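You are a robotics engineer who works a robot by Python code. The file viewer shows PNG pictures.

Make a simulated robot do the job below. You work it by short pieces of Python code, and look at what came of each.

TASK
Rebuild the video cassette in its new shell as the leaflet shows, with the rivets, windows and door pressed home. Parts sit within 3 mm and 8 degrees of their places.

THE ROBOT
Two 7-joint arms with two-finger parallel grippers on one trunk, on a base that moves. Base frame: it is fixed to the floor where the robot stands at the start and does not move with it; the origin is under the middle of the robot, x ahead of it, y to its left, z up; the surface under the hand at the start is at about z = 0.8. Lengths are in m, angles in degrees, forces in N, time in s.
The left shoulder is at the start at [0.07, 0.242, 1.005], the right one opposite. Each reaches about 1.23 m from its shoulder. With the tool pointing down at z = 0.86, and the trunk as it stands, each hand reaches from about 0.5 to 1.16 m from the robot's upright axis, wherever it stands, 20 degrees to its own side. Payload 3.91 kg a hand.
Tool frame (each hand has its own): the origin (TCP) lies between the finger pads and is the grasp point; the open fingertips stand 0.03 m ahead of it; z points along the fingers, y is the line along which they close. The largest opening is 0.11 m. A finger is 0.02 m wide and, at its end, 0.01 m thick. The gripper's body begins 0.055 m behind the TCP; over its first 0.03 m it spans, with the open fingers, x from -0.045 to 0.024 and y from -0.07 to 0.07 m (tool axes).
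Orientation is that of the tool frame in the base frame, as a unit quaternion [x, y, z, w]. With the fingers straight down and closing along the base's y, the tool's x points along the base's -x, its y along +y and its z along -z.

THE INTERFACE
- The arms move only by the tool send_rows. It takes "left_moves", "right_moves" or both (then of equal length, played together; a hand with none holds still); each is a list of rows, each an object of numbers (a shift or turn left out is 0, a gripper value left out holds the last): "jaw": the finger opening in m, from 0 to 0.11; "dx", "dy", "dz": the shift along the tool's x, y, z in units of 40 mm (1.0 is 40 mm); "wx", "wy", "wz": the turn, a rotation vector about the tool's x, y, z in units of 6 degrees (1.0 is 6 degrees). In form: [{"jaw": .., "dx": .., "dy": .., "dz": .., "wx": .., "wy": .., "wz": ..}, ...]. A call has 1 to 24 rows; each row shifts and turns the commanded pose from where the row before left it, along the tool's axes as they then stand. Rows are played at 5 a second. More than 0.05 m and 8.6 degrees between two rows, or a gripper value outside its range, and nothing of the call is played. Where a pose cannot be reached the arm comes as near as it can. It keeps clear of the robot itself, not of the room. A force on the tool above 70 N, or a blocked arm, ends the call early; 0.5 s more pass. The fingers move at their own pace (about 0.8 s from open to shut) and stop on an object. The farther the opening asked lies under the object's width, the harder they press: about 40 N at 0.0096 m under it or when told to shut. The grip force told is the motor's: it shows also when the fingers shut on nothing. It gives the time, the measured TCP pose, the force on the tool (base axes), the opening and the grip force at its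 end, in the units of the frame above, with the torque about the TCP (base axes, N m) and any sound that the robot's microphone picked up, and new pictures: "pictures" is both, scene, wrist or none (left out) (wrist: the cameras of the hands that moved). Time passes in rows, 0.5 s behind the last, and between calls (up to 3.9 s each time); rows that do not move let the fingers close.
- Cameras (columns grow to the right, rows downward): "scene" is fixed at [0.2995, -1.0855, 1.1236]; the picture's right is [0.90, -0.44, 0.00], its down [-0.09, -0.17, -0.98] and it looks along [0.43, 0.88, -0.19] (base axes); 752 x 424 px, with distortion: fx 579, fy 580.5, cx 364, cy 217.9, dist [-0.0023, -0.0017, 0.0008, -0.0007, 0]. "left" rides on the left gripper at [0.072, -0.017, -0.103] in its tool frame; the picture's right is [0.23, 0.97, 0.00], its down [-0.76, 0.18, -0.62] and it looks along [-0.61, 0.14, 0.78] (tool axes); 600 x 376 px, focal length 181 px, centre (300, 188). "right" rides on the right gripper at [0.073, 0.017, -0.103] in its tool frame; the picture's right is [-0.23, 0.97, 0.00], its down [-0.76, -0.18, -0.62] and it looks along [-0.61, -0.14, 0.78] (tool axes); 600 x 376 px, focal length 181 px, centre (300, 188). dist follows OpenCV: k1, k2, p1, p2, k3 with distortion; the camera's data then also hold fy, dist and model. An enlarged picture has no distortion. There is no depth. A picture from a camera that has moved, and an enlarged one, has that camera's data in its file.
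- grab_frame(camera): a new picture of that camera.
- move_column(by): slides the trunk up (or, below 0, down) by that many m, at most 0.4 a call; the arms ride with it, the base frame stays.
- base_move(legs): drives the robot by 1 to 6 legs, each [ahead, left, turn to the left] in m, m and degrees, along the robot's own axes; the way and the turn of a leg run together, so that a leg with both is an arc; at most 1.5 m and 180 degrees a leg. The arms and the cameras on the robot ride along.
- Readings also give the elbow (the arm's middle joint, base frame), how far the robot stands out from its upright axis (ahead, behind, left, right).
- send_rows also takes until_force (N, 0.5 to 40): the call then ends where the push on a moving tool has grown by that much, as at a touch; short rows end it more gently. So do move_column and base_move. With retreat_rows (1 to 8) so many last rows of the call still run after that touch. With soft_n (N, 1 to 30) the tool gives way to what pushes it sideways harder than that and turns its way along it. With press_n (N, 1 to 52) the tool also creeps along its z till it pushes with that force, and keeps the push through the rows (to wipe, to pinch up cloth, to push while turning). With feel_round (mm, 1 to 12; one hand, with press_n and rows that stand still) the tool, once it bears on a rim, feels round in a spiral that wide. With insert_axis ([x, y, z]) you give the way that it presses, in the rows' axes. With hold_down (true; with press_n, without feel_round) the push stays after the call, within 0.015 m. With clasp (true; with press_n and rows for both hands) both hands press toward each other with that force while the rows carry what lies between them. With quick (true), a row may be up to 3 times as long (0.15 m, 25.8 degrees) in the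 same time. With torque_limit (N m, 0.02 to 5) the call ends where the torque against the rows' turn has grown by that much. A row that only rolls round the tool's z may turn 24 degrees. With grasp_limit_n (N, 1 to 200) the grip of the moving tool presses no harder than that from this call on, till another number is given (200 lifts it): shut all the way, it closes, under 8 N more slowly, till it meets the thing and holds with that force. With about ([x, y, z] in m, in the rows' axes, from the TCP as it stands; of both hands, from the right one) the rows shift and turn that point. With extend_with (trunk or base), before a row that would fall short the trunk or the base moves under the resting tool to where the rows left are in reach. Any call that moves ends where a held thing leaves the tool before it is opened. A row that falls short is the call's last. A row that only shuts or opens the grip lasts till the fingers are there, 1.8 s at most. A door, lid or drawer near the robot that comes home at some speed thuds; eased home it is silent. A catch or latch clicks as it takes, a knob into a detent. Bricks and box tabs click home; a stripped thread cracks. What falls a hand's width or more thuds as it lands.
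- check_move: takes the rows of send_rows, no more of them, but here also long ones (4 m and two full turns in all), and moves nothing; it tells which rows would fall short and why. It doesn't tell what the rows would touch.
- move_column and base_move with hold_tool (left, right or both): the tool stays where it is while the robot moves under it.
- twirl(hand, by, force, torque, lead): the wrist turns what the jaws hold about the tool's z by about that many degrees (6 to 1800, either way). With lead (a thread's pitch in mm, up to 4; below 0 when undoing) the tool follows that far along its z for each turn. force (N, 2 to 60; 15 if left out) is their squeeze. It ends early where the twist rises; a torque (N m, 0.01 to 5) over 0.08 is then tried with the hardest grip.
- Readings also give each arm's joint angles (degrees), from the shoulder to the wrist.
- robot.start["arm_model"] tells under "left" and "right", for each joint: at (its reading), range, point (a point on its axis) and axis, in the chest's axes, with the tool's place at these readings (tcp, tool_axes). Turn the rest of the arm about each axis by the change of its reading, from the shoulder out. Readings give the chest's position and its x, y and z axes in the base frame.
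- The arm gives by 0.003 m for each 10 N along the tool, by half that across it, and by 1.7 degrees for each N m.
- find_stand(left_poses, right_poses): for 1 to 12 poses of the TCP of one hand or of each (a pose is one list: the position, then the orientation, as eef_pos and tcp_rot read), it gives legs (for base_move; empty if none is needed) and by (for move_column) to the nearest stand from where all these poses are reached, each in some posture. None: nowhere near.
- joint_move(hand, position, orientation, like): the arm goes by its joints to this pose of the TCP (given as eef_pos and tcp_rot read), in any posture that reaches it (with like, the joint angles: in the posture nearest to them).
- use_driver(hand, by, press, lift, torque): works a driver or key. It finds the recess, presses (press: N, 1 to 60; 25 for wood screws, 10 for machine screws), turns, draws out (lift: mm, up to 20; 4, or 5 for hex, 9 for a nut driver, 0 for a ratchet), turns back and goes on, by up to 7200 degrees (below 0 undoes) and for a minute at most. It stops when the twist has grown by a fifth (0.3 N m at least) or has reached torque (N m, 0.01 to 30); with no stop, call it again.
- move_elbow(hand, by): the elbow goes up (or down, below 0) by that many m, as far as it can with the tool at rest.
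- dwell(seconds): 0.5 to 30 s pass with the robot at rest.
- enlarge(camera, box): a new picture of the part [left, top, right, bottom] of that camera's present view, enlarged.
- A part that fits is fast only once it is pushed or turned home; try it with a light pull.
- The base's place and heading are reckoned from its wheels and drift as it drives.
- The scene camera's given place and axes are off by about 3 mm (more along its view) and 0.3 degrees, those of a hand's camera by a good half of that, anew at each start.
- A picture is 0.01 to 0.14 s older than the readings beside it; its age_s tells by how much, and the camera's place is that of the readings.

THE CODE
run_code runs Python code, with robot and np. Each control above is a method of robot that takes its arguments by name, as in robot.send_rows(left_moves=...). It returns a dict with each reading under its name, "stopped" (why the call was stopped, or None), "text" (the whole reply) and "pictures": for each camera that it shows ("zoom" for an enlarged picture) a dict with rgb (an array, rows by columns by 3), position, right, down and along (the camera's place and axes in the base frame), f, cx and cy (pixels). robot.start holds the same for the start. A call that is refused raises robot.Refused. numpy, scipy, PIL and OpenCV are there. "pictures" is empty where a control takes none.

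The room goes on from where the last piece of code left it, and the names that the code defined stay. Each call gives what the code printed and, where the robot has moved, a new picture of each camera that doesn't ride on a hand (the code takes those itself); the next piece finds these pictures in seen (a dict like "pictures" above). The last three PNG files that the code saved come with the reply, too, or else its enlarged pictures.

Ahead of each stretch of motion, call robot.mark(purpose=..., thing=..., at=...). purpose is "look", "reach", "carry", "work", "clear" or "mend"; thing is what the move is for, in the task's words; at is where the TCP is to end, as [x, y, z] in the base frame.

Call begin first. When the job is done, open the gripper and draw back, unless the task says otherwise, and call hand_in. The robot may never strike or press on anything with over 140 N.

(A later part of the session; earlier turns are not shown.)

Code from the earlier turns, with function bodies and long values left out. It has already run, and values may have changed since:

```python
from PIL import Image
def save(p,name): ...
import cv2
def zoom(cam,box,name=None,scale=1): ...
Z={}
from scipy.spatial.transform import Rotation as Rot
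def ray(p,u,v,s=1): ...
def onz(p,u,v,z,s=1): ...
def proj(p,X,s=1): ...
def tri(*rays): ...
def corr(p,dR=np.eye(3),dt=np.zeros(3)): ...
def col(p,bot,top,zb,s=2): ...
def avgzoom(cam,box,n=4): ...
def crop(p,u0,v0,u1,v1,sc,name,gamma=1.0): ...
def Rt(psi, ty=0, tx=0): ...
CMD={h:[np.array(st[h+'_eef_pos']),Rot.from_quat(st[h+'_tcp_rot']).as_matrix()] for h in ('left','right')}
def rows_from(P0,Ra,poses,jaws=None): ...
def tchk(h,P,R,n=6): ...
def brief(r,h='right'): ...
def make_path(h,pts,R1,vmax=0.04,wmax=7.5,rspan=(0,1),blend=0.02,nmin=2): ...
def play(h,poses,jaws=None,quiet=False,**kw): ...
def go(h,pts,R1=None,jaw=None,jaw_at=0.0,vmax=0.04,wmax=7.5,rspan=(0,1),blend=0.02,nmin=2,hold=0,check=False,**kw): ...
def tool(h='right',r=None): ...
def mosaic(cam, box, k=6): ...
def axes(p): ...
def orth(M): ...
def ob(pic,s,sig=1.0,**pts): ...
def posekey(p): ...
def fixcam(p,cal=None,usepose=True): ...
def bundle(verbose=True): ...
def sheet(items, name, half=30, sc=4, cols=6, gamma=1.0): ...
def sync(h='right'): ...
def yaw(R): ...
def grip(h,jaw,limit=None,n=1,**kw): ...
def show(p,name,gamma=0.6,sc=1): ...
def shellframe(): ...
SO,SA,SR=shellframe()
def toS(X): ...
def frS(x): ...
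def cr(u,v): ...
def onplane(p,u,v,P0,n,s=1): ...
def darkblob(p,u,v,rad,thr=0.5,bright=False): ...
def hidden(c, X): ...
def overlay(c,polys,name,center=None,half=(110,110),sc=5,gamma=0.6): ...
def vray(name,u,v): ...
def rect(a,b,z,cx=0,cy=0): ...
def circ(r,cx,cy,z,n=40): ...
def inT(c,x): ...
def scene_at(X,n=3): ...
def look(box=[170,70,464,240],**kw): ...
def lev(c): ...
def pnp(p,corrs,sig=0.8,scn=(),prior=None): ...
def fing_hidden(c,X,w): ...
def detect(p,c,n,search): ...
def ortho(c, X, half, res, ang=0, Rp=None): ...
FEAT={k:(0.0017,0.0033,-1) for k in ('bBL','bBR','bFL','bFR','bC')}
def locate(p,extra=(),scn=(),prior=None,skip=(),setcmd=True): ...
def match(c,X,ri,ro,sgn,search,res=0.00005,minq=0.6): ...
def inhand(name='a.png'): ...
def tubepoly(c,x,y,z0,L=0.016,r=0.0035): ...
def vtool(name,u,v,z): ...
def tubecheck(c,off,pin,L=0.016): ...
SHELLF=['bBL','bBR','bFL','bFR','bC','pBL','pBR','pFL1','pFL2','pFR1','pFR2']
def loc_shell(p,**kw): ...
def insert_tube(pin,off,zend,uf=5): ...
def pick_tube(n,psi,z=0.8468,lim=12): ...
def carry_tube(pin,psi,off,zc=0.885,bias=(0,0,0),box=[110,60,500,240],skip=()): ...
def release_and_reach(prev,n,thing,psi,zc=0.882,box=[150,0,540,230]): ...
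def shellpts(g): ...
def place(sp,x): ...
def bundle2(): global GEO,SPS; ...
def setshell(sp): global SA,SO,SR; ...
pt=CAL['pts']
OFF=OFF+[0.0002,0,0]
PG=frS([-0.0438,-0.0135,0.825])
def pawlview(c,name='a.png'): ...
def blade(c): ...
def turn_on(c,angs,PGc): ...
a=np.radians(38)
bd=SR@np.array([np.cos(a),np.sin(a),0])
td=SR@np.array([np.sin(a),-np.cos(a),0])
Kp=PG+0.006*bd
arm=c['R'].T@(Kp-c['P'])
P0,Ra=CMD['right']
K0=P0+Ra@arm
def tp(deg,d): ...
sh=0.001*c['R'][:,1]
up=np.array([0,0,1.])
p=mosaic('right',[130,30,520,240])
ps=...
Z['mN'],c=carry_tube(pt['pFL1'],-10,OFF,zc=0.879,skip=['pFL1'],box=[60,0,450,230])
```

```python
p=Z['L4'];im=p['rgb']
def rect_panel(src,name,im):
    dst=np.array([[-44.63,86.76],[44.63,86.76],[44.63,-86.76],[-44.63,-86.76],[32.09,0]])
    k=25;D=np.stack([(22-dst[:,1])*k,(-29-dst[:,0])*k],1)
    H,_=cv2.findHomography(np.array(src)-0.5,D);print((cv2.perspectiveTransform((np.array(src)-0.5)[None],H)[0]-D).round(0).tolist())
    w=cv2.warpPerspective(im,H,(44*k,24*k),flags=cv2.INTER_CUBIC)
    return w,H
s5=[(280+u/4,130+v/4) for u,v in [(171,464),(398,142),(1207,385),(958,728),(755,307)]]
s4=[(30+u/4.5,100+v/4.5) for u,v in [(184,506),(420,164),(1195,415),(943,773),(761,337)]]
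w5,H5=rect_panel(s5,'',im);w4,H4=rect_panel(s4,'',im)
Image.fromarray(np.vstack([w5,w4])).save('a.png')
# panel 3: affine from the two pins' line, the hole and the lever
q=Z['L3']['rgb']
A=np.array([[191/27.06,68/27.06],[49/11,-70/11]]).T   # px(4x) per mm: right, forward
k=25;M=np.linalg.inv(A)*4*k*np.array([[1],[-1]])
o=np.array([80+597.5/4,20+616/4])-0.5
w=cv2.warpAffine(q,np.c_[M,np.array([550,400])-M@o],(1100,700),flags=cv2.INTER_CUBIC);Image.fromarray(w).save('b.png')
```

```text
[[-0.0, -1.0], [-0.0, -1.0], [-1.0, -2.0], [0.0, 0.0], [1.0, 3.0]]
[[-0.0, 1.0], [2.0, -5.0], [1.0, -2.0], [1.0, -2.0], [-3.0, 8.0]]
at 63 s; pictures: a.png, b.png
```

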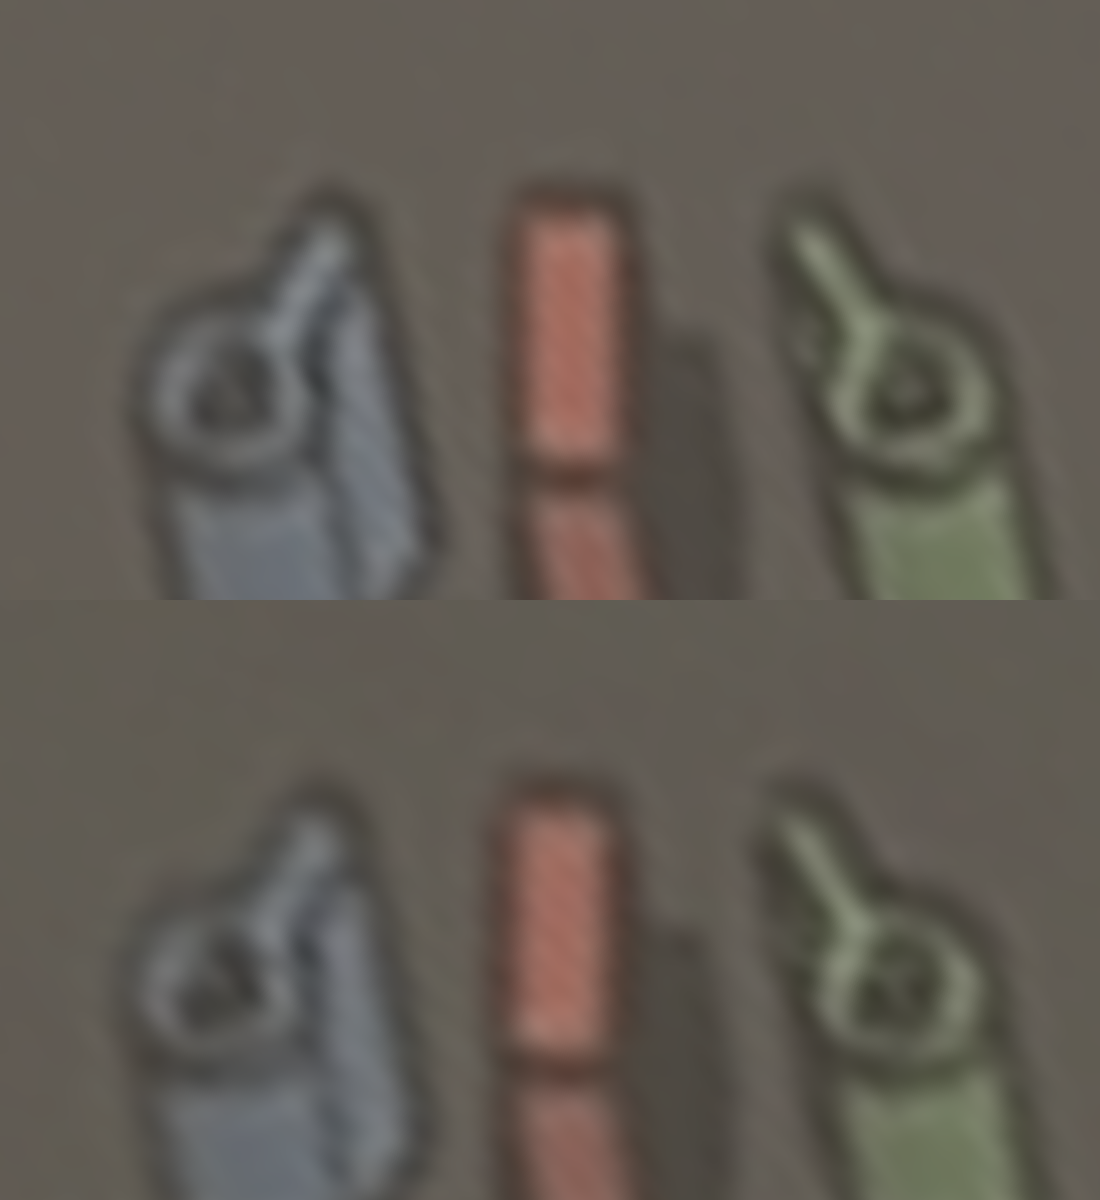

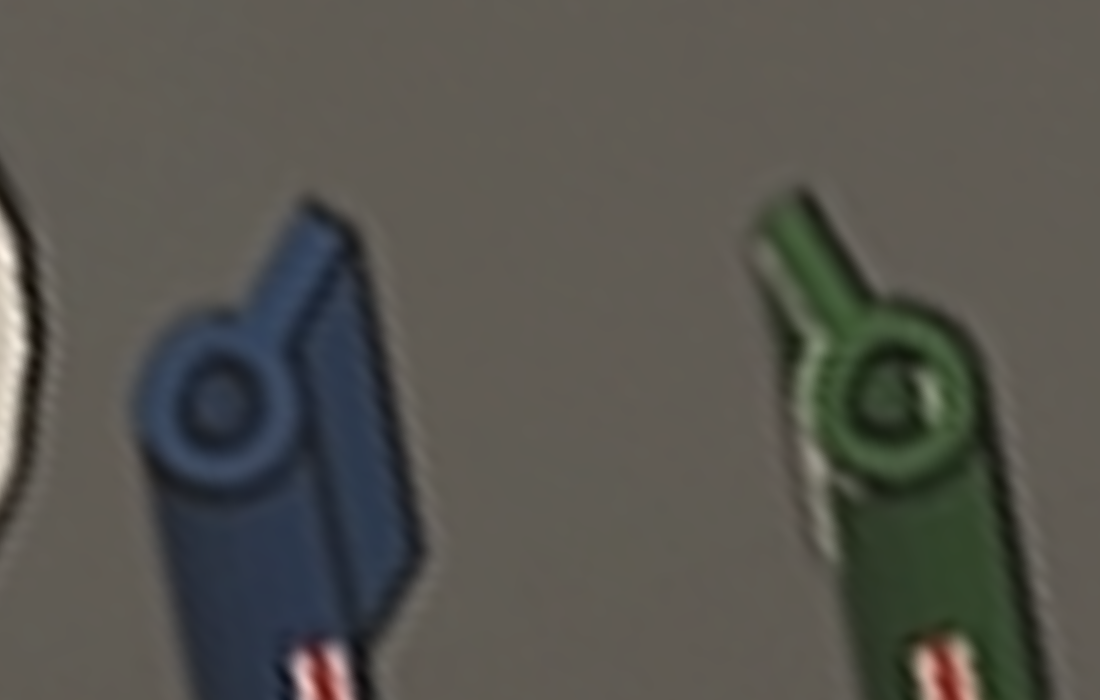

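```python
def align_insert(pin,off,zend,box,skip,uf=5,gap=0.0015):
    for it in range(3):
        R=CMD['right'][1];T=pin+[0,0,gap]-R@off
        e=CMD['right'][0]-T
        if np.linalg.norm(e[:2])<0.0011 and (it>0 or np.linalg.norm(e[:2])<0.0011): break
        T[2]=min(T[2],CMD['right'][0][2]+0.0005)
        r=play('right',[((CMD['right'][0]+T)/2,R),(T,R),(T,R)],quiet=True)
        c=loc_shell(mosaic('right',box),skip=skip,prior=(T,R,0.001))
        print('  off pin',((inT(c,off)-pin)@SR*1000).round(2))
    R=CMD['right'][1];T=pin-R@off;P=CMD['right'][0];z1=min(pin[2]+0.001+off[2],P[2])
    ps=[np.r_[T[:2],(P[2]+z1)/2],np.r_[T[:2],z1]]
    n=int(np.ceil((z1-zend)/0.002))
    ps+=[np.r_[T[:2],z] for z in np.linspace(z1,zend,n+1)[1:]]
    ps+=[ps[-1]]*2
    r=play('right',[(q,R) for q in ps],until_force=uf)
    c=loc_shell(mosaic('right',box),skip=skip);tubecheck(c,off,pin)
    return r,c
OFF=OFF+[-0.0001,0,0]
r,c=align_insert(pt['pFL1'],OFF,0.8582,[60,0,450,230],['pFL1'])
```

```text
['bBL', 'bBR', 'bFL', 'bFR', 'bC', 'pFR1'] pnp n 6 dP [ 0.8   1.3  -0.48] sd [0.09 0.07 0.17] dR [ 0.09  0.03 -0.18] res [ 0.   0.1 -0.1 -0.   0.1  0.  -0.2  0.2  0.1  0.1  0.3 -0.6]
true TCP in shell [ 42.81  70.87 864.96] vs cmd [-0.43 -0.43 -0.34] yaw -10.0 zaxis [-0.0029  0.0015 -1.    ]
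  off pin [-0.43 -0.35  1.16]
t 65.1 stopped None pos [ 0.5474 -0.0652  0.8585] err mm [-1.8 -3.2  0.3] rot err [-0.1  -0.28  0.13] F [-0.2, -0.2, 0.4] w 0.0061 gf 31.3
   joints [99.1, 40.1, -93.3, 130.7, -83.7, 87.5, -79.9] elbow [0.5015, -0.5598, 1.0722] chest [0.0115, -0.0002, 1.0064]
   >> right joints allow a turn about the tool's z of [250.0, -90.0]
   >> right_mean force [0.06, 0.04, 0.48]
   >> right joints allow a turn about the tool's z of [250.0, -90.0]
['bBL', 'bBR', 'bFL', 'bFR', 'bC', 'pFR1'] pnp n 6 dP [ 0.86  0.34 -0.35] sd [0.09 0.07 0.16] dR [ 0.05  0.09 -0.11] res [ 0.3 -0.2 -0.2  0.1 -0.7  0.3 -0.1  0.3  0.2  0.1  0.6 -0.6]
true TCP in shell [ 43.14  70.77 858.94] vs cmd [-0.1  -0.46  0.74] yaw -10.0 zaxis [-0.0028  0.0016 -1.    ]
tube bottom - pin (shell axes) mm [-0.1  -0.46 -4.86]
at 65 s; pictures: scene, a.png, b.png
```

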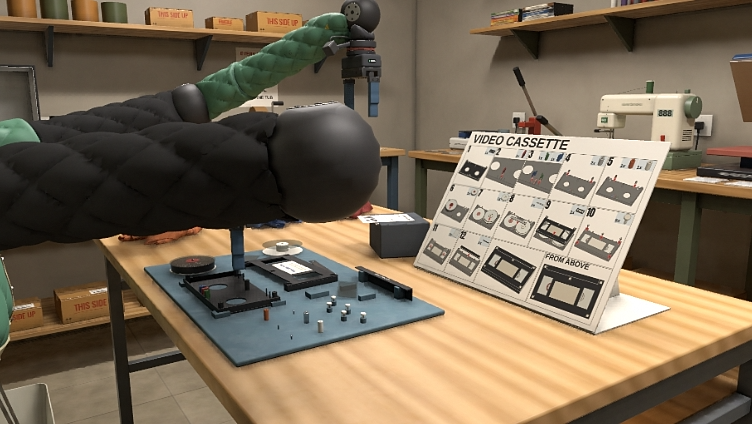

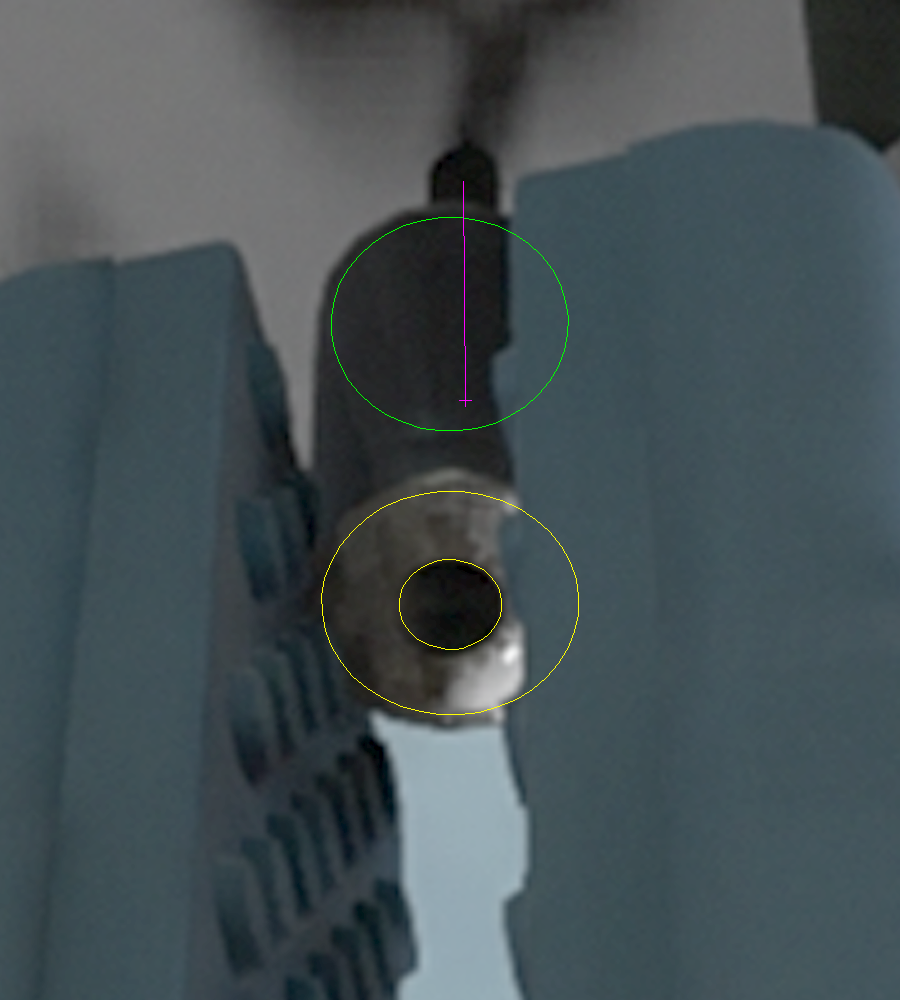

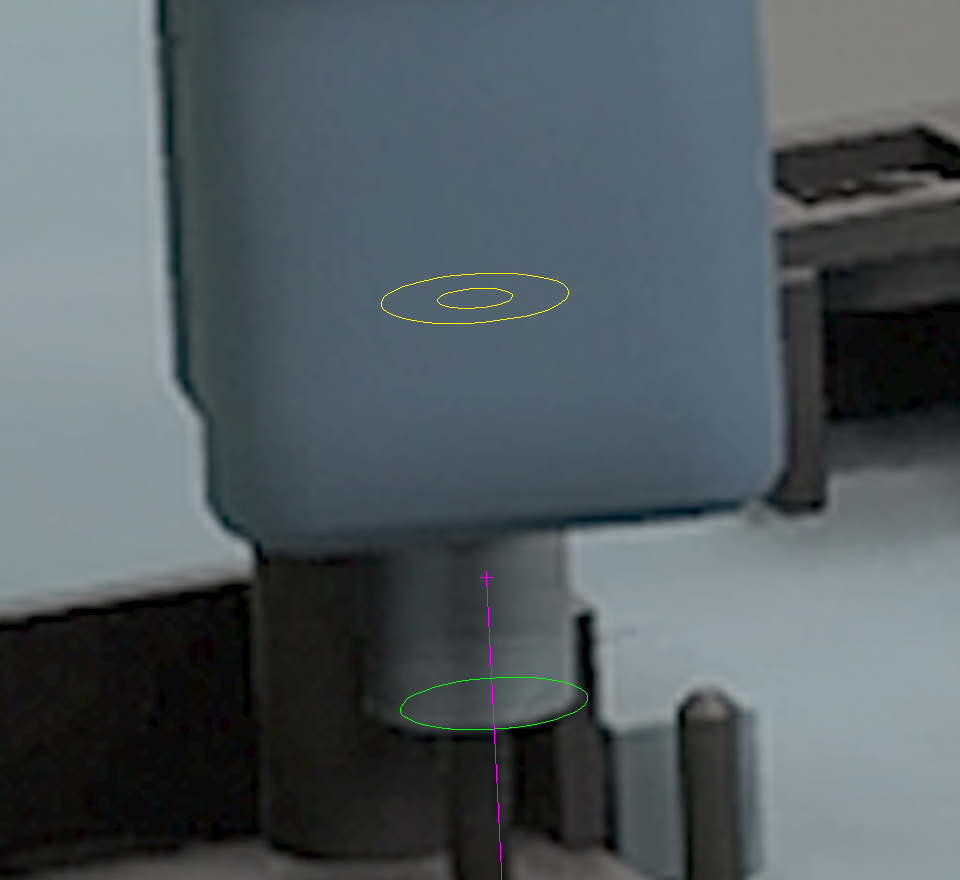

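```python
def release_and_reach(prev,n,thing,psi,zc=0.882,box=[150,0,540,230]):
    robot.mark(purpose='clear',thing=prev,at=list(CMD['right'][0]))
    r=grip('right',0.012,quiet=True)
    b=pt[n];P=CMD['right'][0]
    robot.mark(purpose='reach',thing=thing,at=[b[0],b[1],0.8468])
    r=go('right',[[P[0],P[1],zc],[b[0],b[1],zc],[b[0],b[1],0.864]],Rt(psi),jaw=0.018,jaw_at=0.12,rspan=(0.1,0.92),blend=0.018,hold=1)
    p=mosaic('right',box);show(p,'c.png',0.8,0.6)
    c=locate(p,prior=(CMD['right'][0],CMD['right'][1],0.0015),skip=SHELLF)
    return p,c
FEAT.pop('pFL1')
Z['mO'],c=release_and_reach('steel roller','steel2','steel roller',-10)
```

```text
t 68.4 stopped None pos [ 0.5823 -0.3232  0.8659] err mm [-1.7 -3.2  1.9] rot err [-0.02 -0.23  0.13] F [-0.2, 0.3, 0.1] w 0.0182 gf 0.1
   joints [98.8, 69.3, -93.1, 129.7, -85.1, 91.7, -109.8] elbow [0.2918, -0.7338, 1.0433] chest [0.0092, -0.0019, 1.0088]
   >> right joints allow a turn about the tool's z of [280.0, -60.0]
   >> right joints allow a turn about the tool's z of [280.0, -60.0]
['orange', 'steel2'] pnp n 2 dP [0.18 0.24 0.23] sd [0.15 0.14 0.32] dR [ 0.01  0.02 -0.11] res [ 0.2 -0.1 -0.3  0.2]
true TCP in shell [  48.02 -190.86  865.24] vs cmd [-1.43 -1.89  1.24] yaw -9.9 zaxis [ 0.0009 -0.0005 -1.    ]
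at 68 s; pictures: scene, c.png
```

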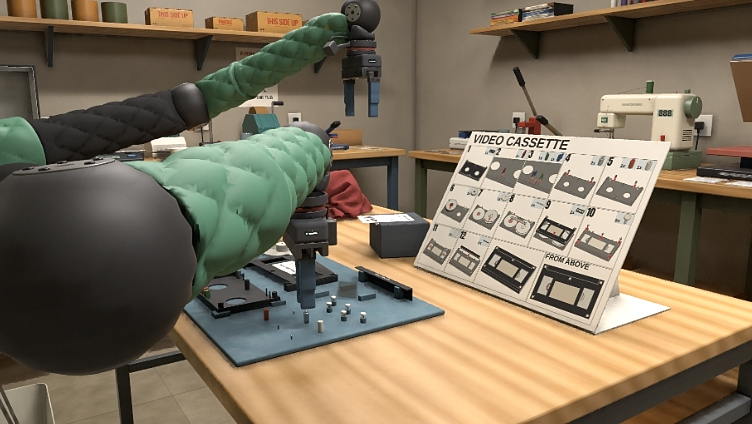

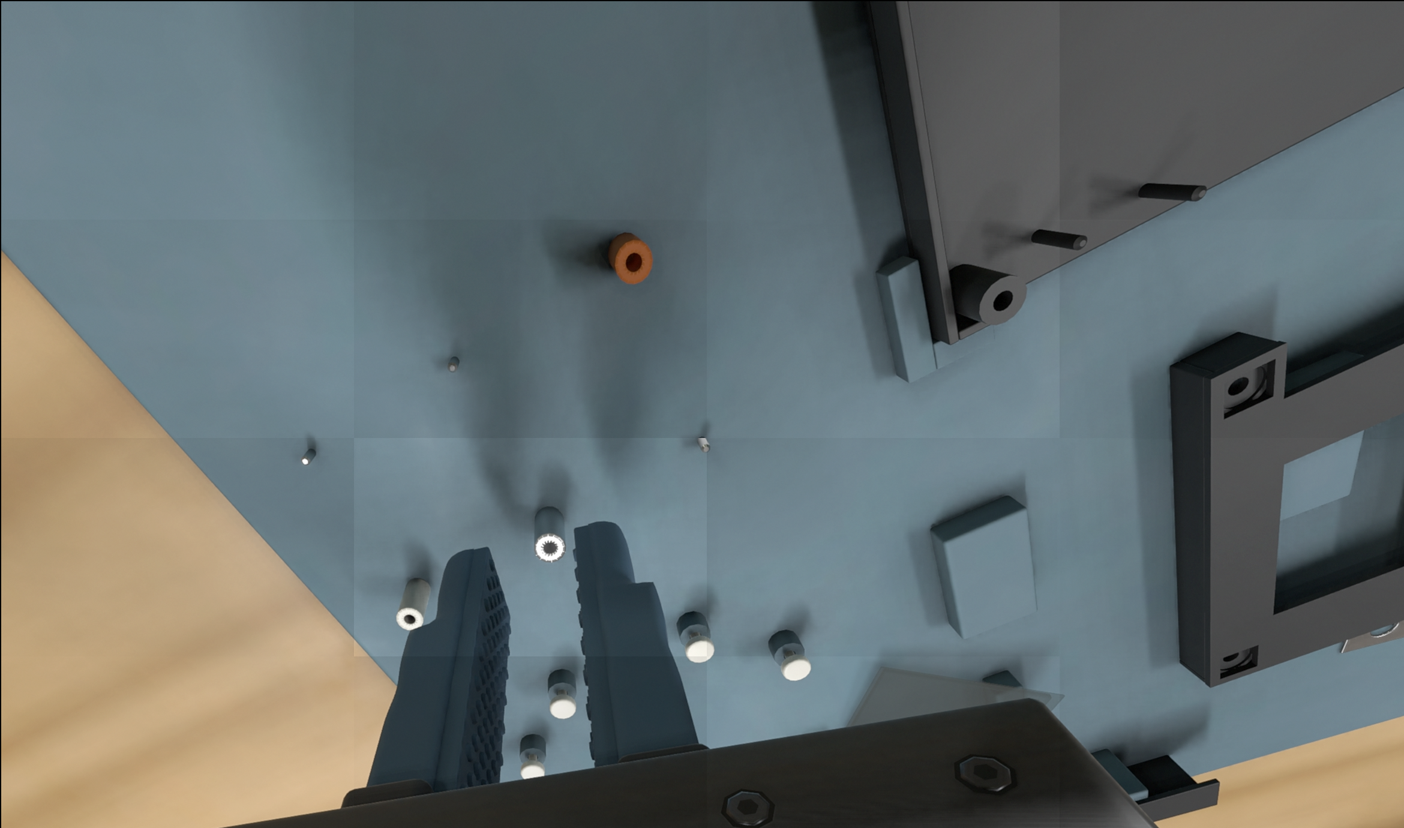

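```python
FEAT.update({k:(0.0038,0.0047,1) for k in ('rivA','rivB','rivC','rivD','rivE')})
c=locate(Z['mO'],skip=SHELLF)
OFF=pick_tube('steel2',-10,z=0.8470)
robot.mark(purpose='carry',thing='steel roller',at=[pt['pFR1'][0],pt['pFR1'][1],0.858])
BOX=[150,0,590,200]
Z['mP'],c=carry_tube(pt['pFR1'],-10,OFF,skip=['pFR1'],box=BOX,zc=0.882)
```

```text
['orange', 'steel2', 'rivA', 'rivB', 'rivC'] pnp n 5 dP [ 0.33  0.29 -0.03] sd [0.12 0.13 0.25] dR [ 0.05  0.1  -0.01] res [ 0.3 -0.1 -1.   0.7  0.3 -0.2 -0.4  0.2  0.7 -0.6]
true TCP in shell [  48.18 -190.82  864.98] vs cmd [ 0.15  0.04 -0.25] yaw -9.79 zaxis [-0.0003  0.0003 -1.    ]
t 70.6 stopped None pos [ 0.5847 -0.3196  0.8483] err mm [0.7 0.4 1.3] rot err [-0.05 -0.57  0.13] F [-0.7, -0.4, 2.8] w 0.0067 gf 19.3
   joints [97.1, 69.1, -93.6, 129.8, -87.1, 90.4, -109.5] elbow [0.2981, -0.7349, 1.0361] chest [0.009, -0.0018, 1.0088]
   >> right joints allow a turn about the tool's z of [280.0, -60.0]
   >> right_mean force [0.07, -0.13, 0.33]
   >> right joints allow a turn about the tool's z of [280.0, -60.0]
top [ 0.2195 -0.1345 24.8906] 0.52860105
t 72.5 stopped None pos [ 0.5649 -0.2021  0.8695] err mm [-0.1  1.4  1.4] rot err [-0.05 -0.57  0.13] F [0.0, -0.7, -0.5] w 0.0064 gf 19.6
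   joints [99.6, 56.8, -92.9, 132.5, -83.7, 90.2, -94.6] elbow [0.3889, -0.6744, 1.0628] chest [0.0099, -0.0015, 1.0046]
   >> right joints allow a turn about the tool's z of [270.0, -70.0]
   >> right joints allow a turn about the tool's z of [270.0, -70.0]
['bBR', 'bFL', 'bC'] pnp n 3 dP [0.48 0.13 0.52] sd [0.14 0.13 0.21] dR [ 0.    0.09 -0.17] res [-0.1 -0.1 -0.1  0.   0.3  0.1]
true TCP in shell [ 43.78 -69.3  868.81] vs cmd [0.41 1.78 0.69] yaw -10.03 zaxis [ 0.004  -0.0001 -1.    ]
tube bottom - pin (shell axes) mm [0.57 1.76 4.88]
at 72 s; pictures: scene, c.png, a.png, b.png
```

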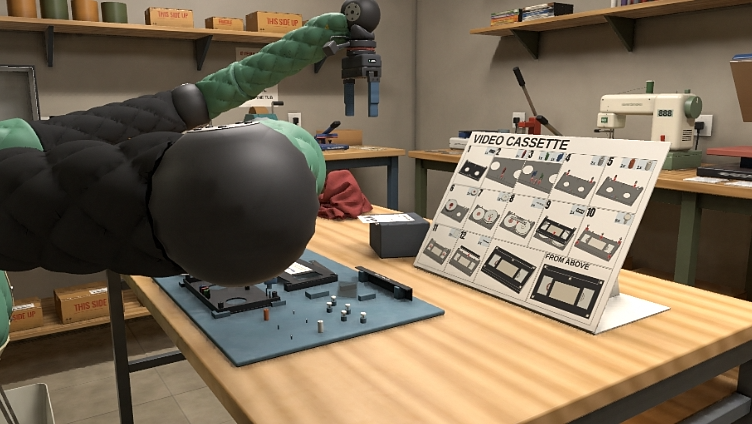

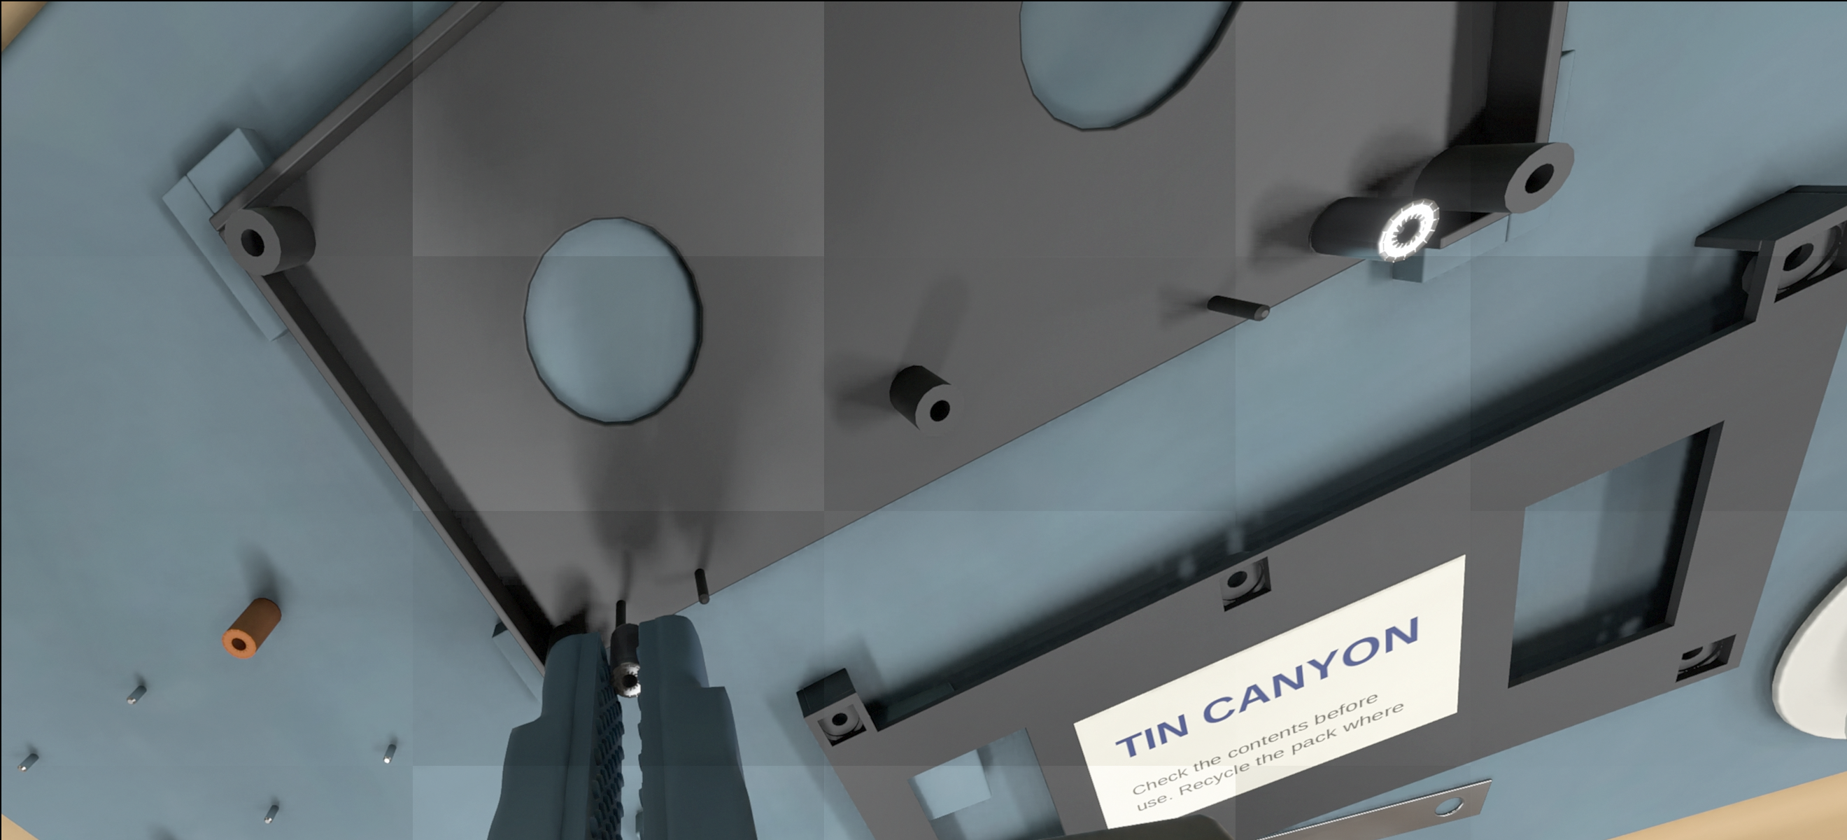

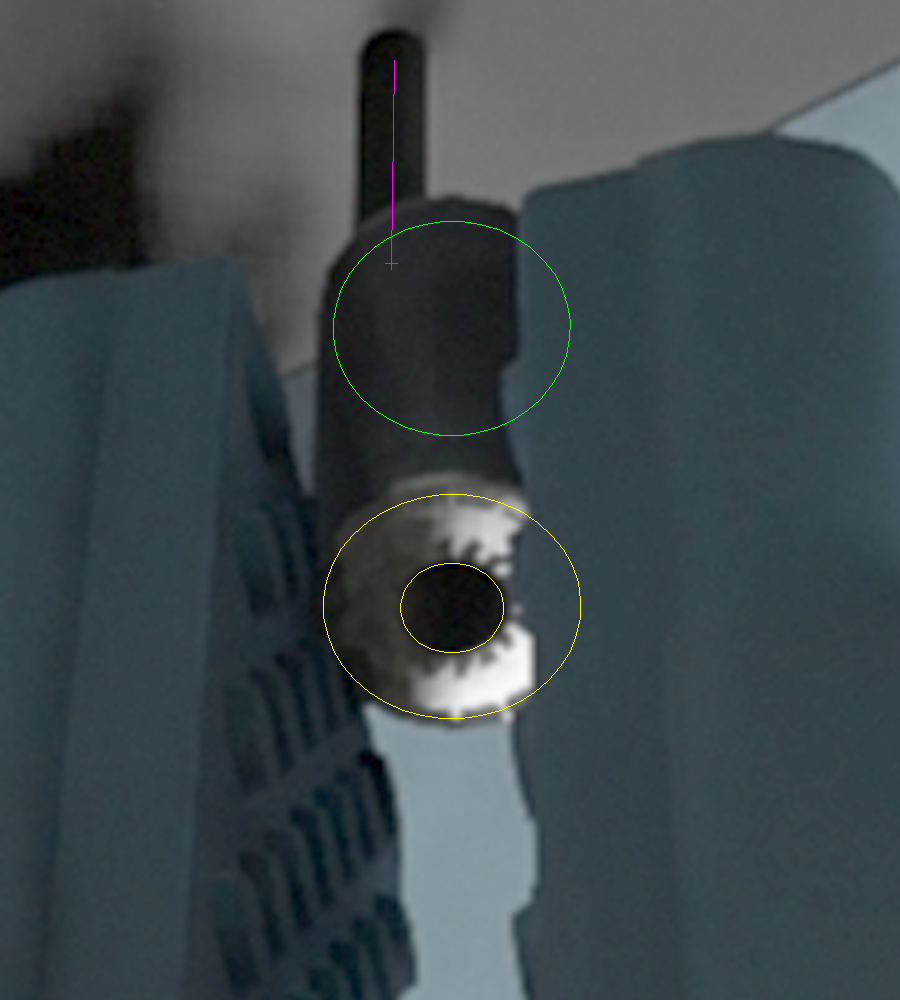

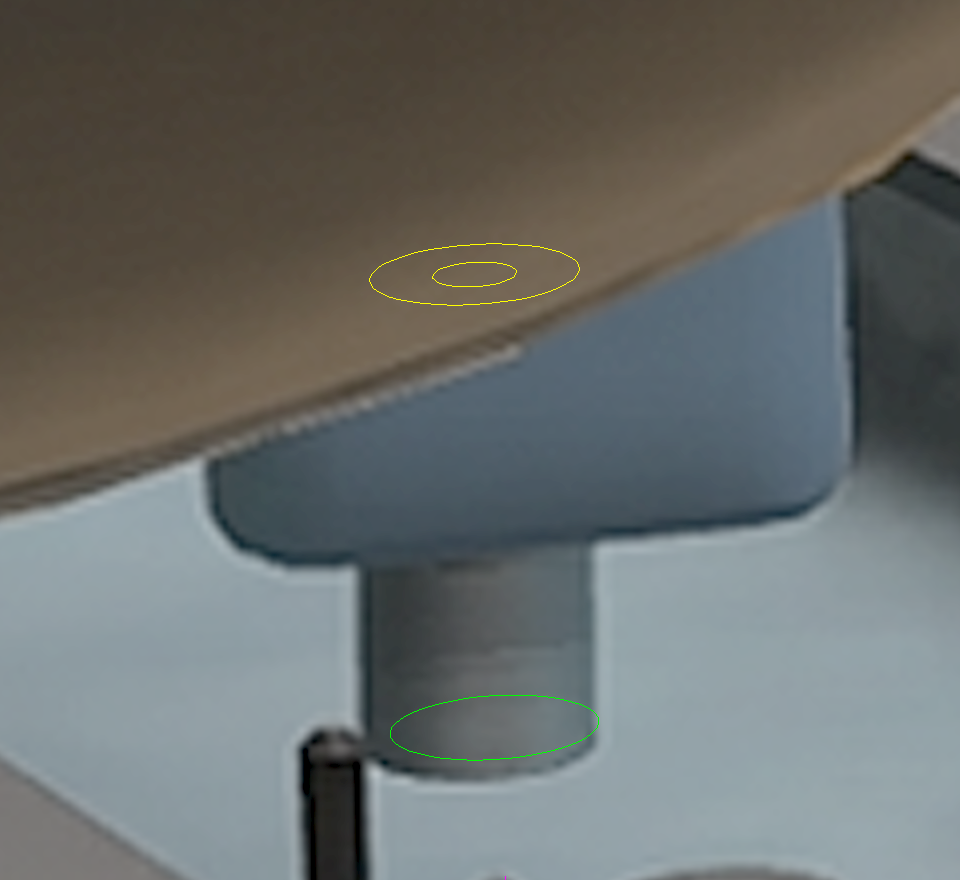

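```python
OFF=OFF+[0.0002,0,0.0003]
r,c=align_insert(pt['pFR1'],OFF,0.8582,BOX,['pFR1'])
```

```text
['bBR', 'bFL', 'bC'] pnp n 3 dP [-0.82 -0.27 -0.5 ] sd [0.12 0.12 0.21] dR [-0.01 -0.01 -0.19] res [ 0.1 -0.1  0.   0.1 -0.2  0. ]
true TCP in shell [ 44.43 -71.81 865.27] vs cmd [ 1.03 -0.69 -0.46] yaw -10.06 zaxis [ 0.0051 -0.0013 -1.    ]
  off pin [ 1.07 -0.74  1.04]
['bBR', 'bFL', 'bC'] pnp n 3 dP [-0.47 -0.78 -0.45] sd [0.12 0.12 0.2 ] dR [-0.04 -0.01 -0.15] res [ 0.  -0.1 -0.   0.  -0.1  0. ]
true TCP in shell [ 44.04 -70.31 865.71] vs cmd [ 0.68  0.75 -0.02] yaw -10.03 zaxis [ 0.0053 -0.0011 -1.    ]
  off pin [0.69 0.76 1.48]
t 75.7 stopped None pos [ 0.5653 -0.2042  0.8586] err mm [ 0.4 -0.7  0.4] rot err [ 0.02 -0.15  0.16] F [-1.1, 0.1, -0.9] w 0.0064 gf 20.0
   joints [98.6, 57.1, -93.3, 132.6, -84.9, 89.7, -94.7] elbow [0.3919, -0.6756, 1.0545] chest [0.0098, -0.0017, 1.0046]
   >> right joints allow a turn about the tool's z of [270.0, -70.0]
   >> right_mean force [-0.75, -0.3, 0.62]
   >> right joints allow a turn about the tool's z of [270.0, -70.0]
['bBR', 'bFL', 'bC'] pnp n 3 dP [-0.99  1.04 -0.02] sd [0.12 0.11 0.22] dR [ 0.05  0.02 -0.19] res [ 0.  -0.1  0.   0.   0.  -0. ]
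true TCP in shell [ 43.64 -70.97 857.54] vs cmd [ 0.29  0.1  -0.66] yaw -10.06 zaxis [ 0.0056 -0.001  -1.    ]
tube bottom - pin (shell axes) mm [ 0.3   0.1  -6.69]
at 76 s; pictures: scene, a.png, b.png
```

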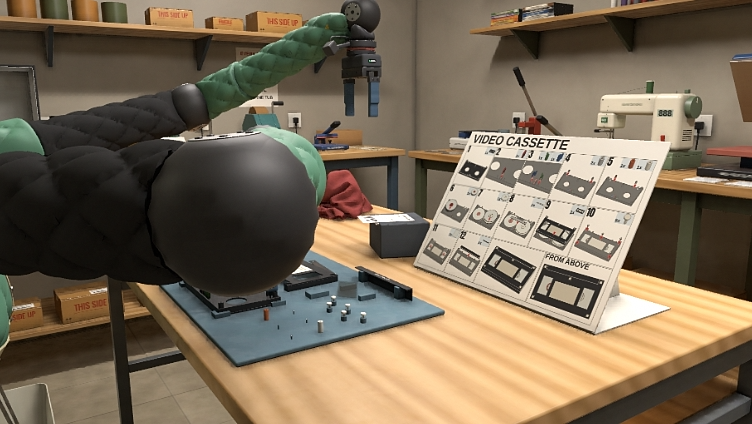

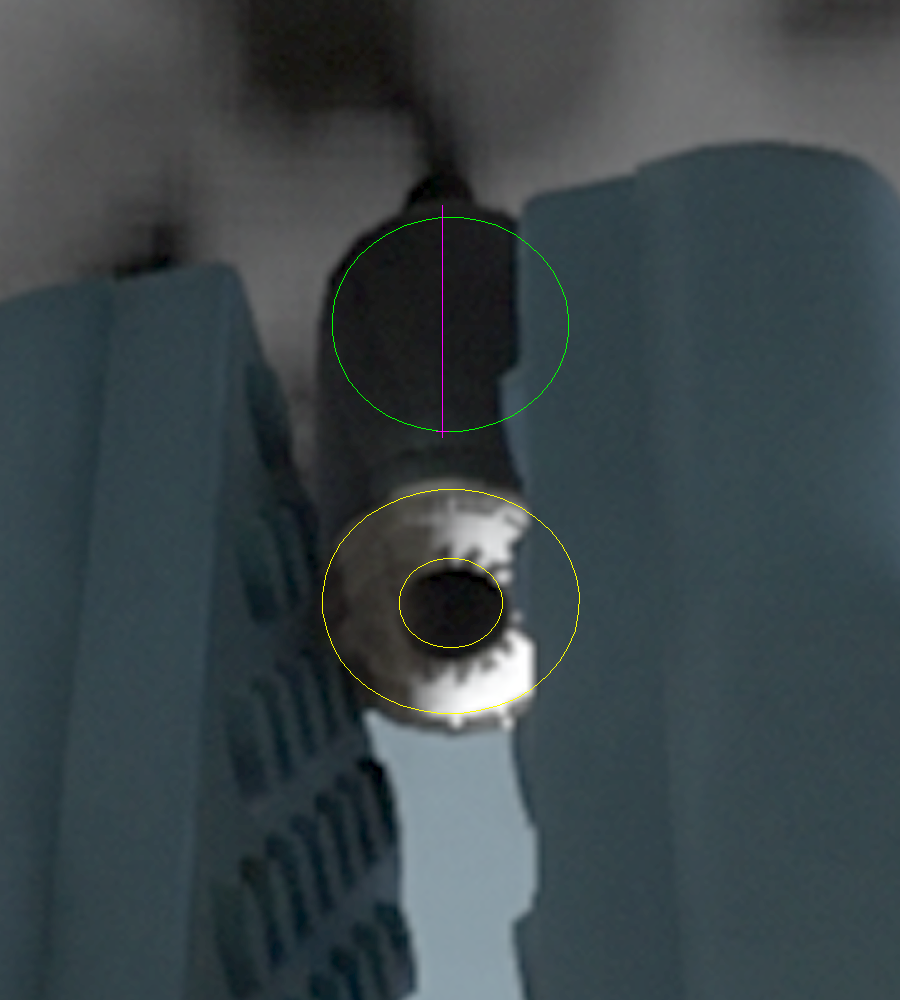

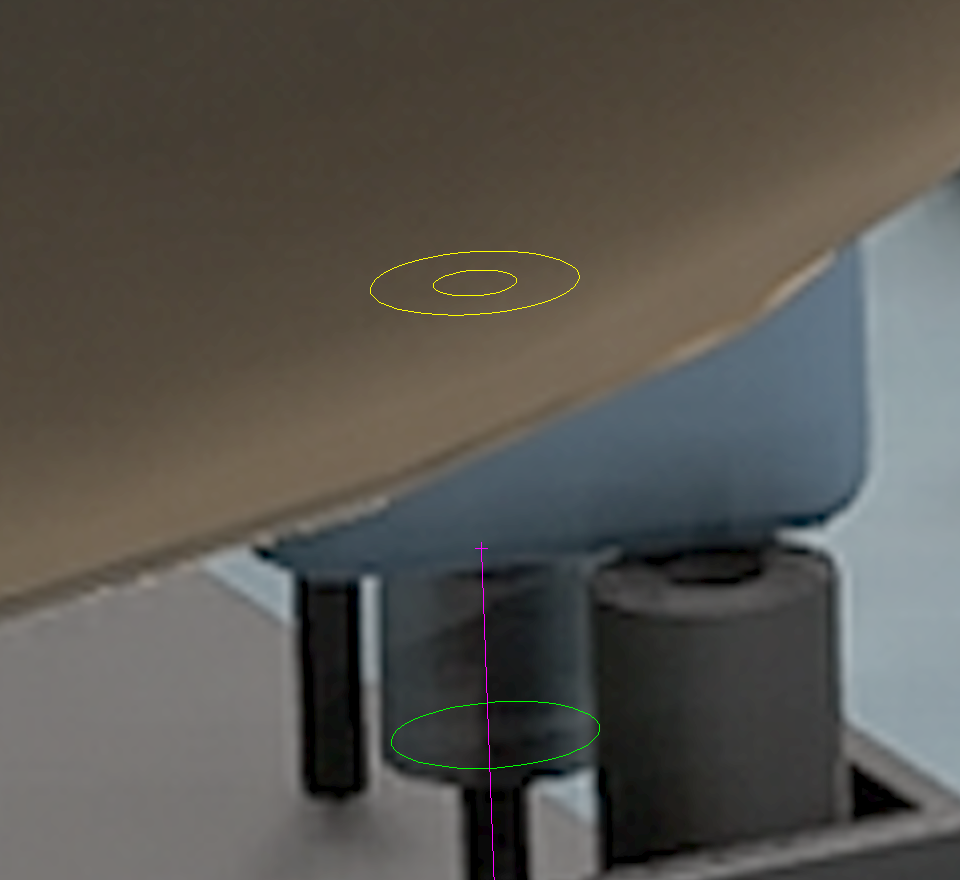

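```python
FEAT.pop('pFR1')
play('right',[(CMD['right'][0]+[0,0,0.0007],CMD['right'][1])],quiet=True)
Z['mQ'],c=release_and_reach('steel roller','orange','orange roller',-10,zc=0.878)
```

```text
t 78.7 stopped None pos [ 0.5349 -0.2857  0.8663] err mm [ 0.4 -3.6  2.3] rot err [ 0.07 -0.47  0.13] F [-0.5, -0.6, 0.4] w 0.0184 gf 0.0
   joints [98.2, 68.3, -92.0, 136.2, -84.8, 91.4, -102.2] elbow [0.3017, -0.7305, 1.0435] chest [0.009, -0.003, 1.0107]
   >> right joints allow a turn about the tool's z of [270.0, -70.0]
   >> right joints allow a turn about the tool's z of [270.0, -70.0]
['orange'] pnp n 1 dP [-0.09 -0.33  0.01] sd [0.31 0.19 0.57] dR [-0.05  0.07 -0.02] res [-0.1  0.1]
true TCP in shell [   4.46 -148.13  864.49] vs cmd [-0.01 -2.24  0.49] yaw -9.95 zaxis [ 0.0034  0.0007 -1.    ]
at 79 s; pictures: scene, c.png
```

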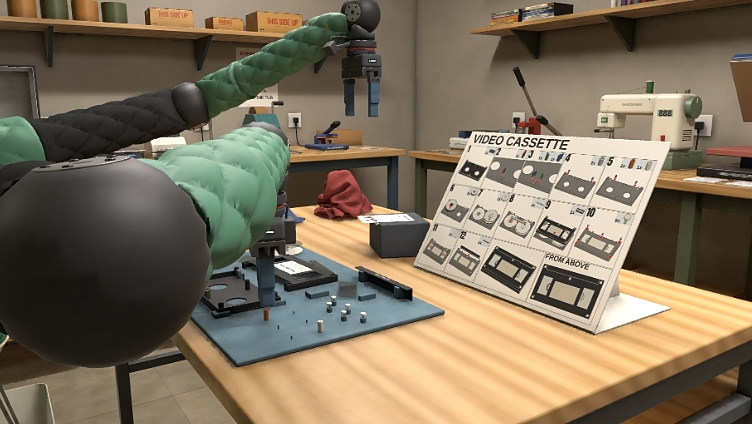

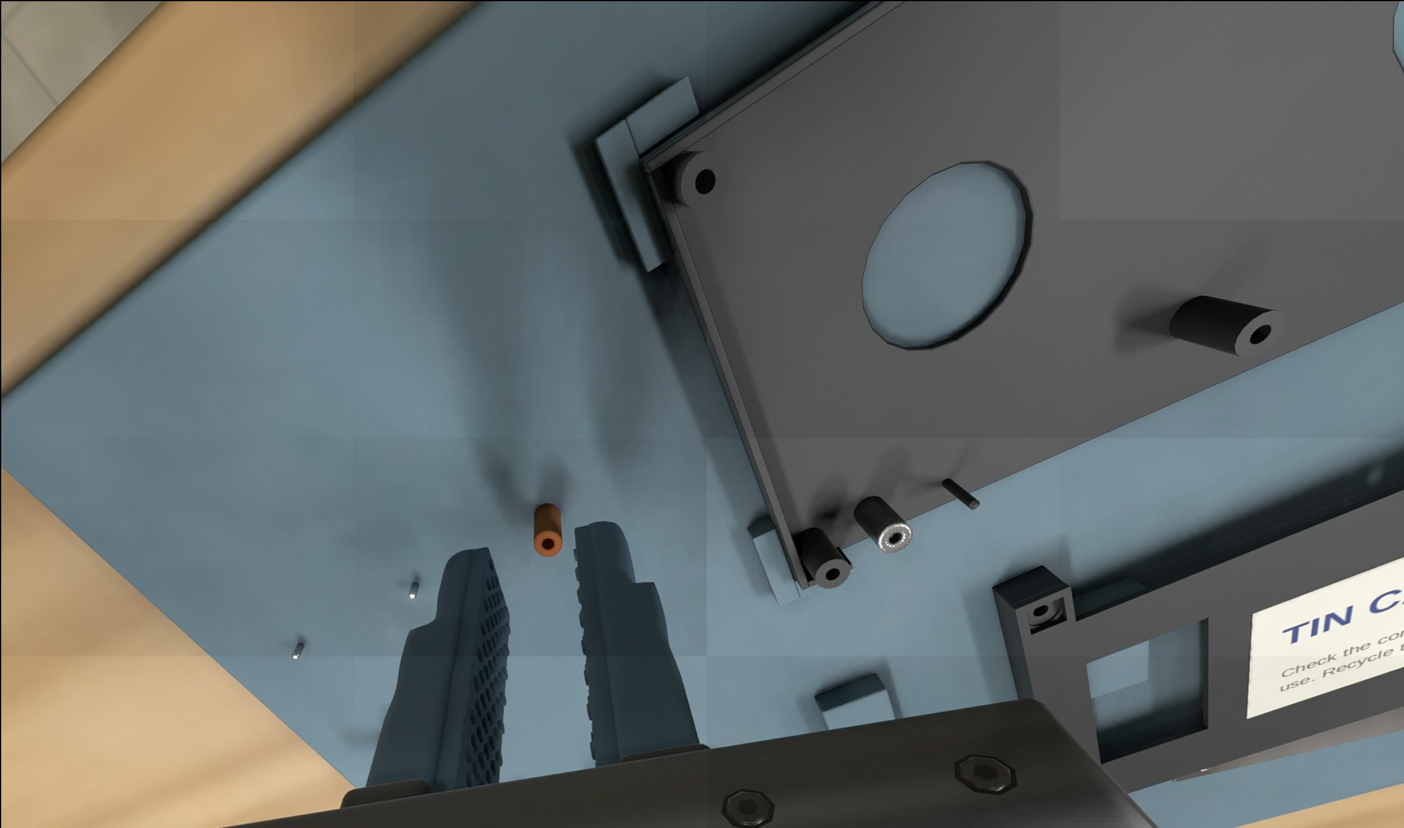

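```python
c=locate(Z['mQ'])
OFF=pick_tube('orange',-10,z=0.8470)
robot.mark(purpose='carry',thing='orange roller',at=[pt['pFL2'][0],pt['pFL2'][1],0.857])
BOX=[60,0,450,230]
Z['mR'],c=carry_tube(pt['pFL2'],-10,OFF,skip=['pFL2'],box=BOX,zc=0.884,bias=(-0.0005,-0.001,0))
```

```text
['bBR', 'bFR', 'bC', 'orange'] pnp n 4 dP [-0.47  0.33  1.02] sd [0.16 0.11 0.28] dR [-0.16  0.2  -0.09] res [ 0.9  0.1  0.3 -1.3 -0.  -0.  -2.6  1. ]
true TCP in shell [   4.15 -147.43  865.5 ] vs cmd [-0.31  0.7   1.01] yaw -10.02 zaxis [ 0.0012 -0.0011 -1.    ]
t 81.1 stopped None pos [ 0.5348 -0.2822  0.8462] err mm [ 0.3 -0.1 -0.8] rot err [ 0.21 -0.25  0.13] F [-0.3, -0.2, -0.3] w 0.006 gf 14.3
   joints [96.3, 68.1, -92.7, 136.4, -86.8, 90.1, -101.9] elbow [0.3034, -0.7328, 1.0325] chest [0.0092, -0.0029, 1.0107]
   >> right joints allow a turn about the tool's z of [270.0, -70.0]
   >> right_mean force [-0.02, 0.13, 0.01]
   >> right joints allow a turn about the tool's z of [270.0, -70.0]
top [-1.731  -0.2589 24.9126] 0.62308735
t 83.5 stopped None pos [ 0.5513 -0.0788  0.8662] err mm [ 0.1  2.4 -1.9] rot err [-0.11  0.01  0.02] F [-0.6, 0.9, -0.5] w 0.0058 gf 13.6
   joints [98.7, 41.9, -91.2, 130.8, -82.8, 89.4, -81.3] elbow [0.4927, -0.5776, 1.0645] chest [0.0113, -0.0009, 1.0008]
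   >> right joints allow a turn about the tool's z of [250.0, -90.0]
   >> right joints allow a turn about the tool's z of [250.0, -90.0]
['bBR', 'bFL', 'bFR', 'bC'] pnp n 4 dP [ 0.14  0.92 -0.34] sd [0.17 0.11 0.27] dR [ 0.11  0.03 -0.08] res [-0.1  0.1 -0.   0.1  0.  -0.2  0.4 -0.2]
true TCP in shell [ 43.63  56.27 866.65] vs cmd [ 0.53  4.34 -1.49] yaw -9.99 zaxis [-0.0016 -0.0004 -1.    ]
tube bottom - pin (shell axes) mm [-0.14  3.4   2.7 ]
at 84 s; pictures: scene, c.png, a.png, b.png
```

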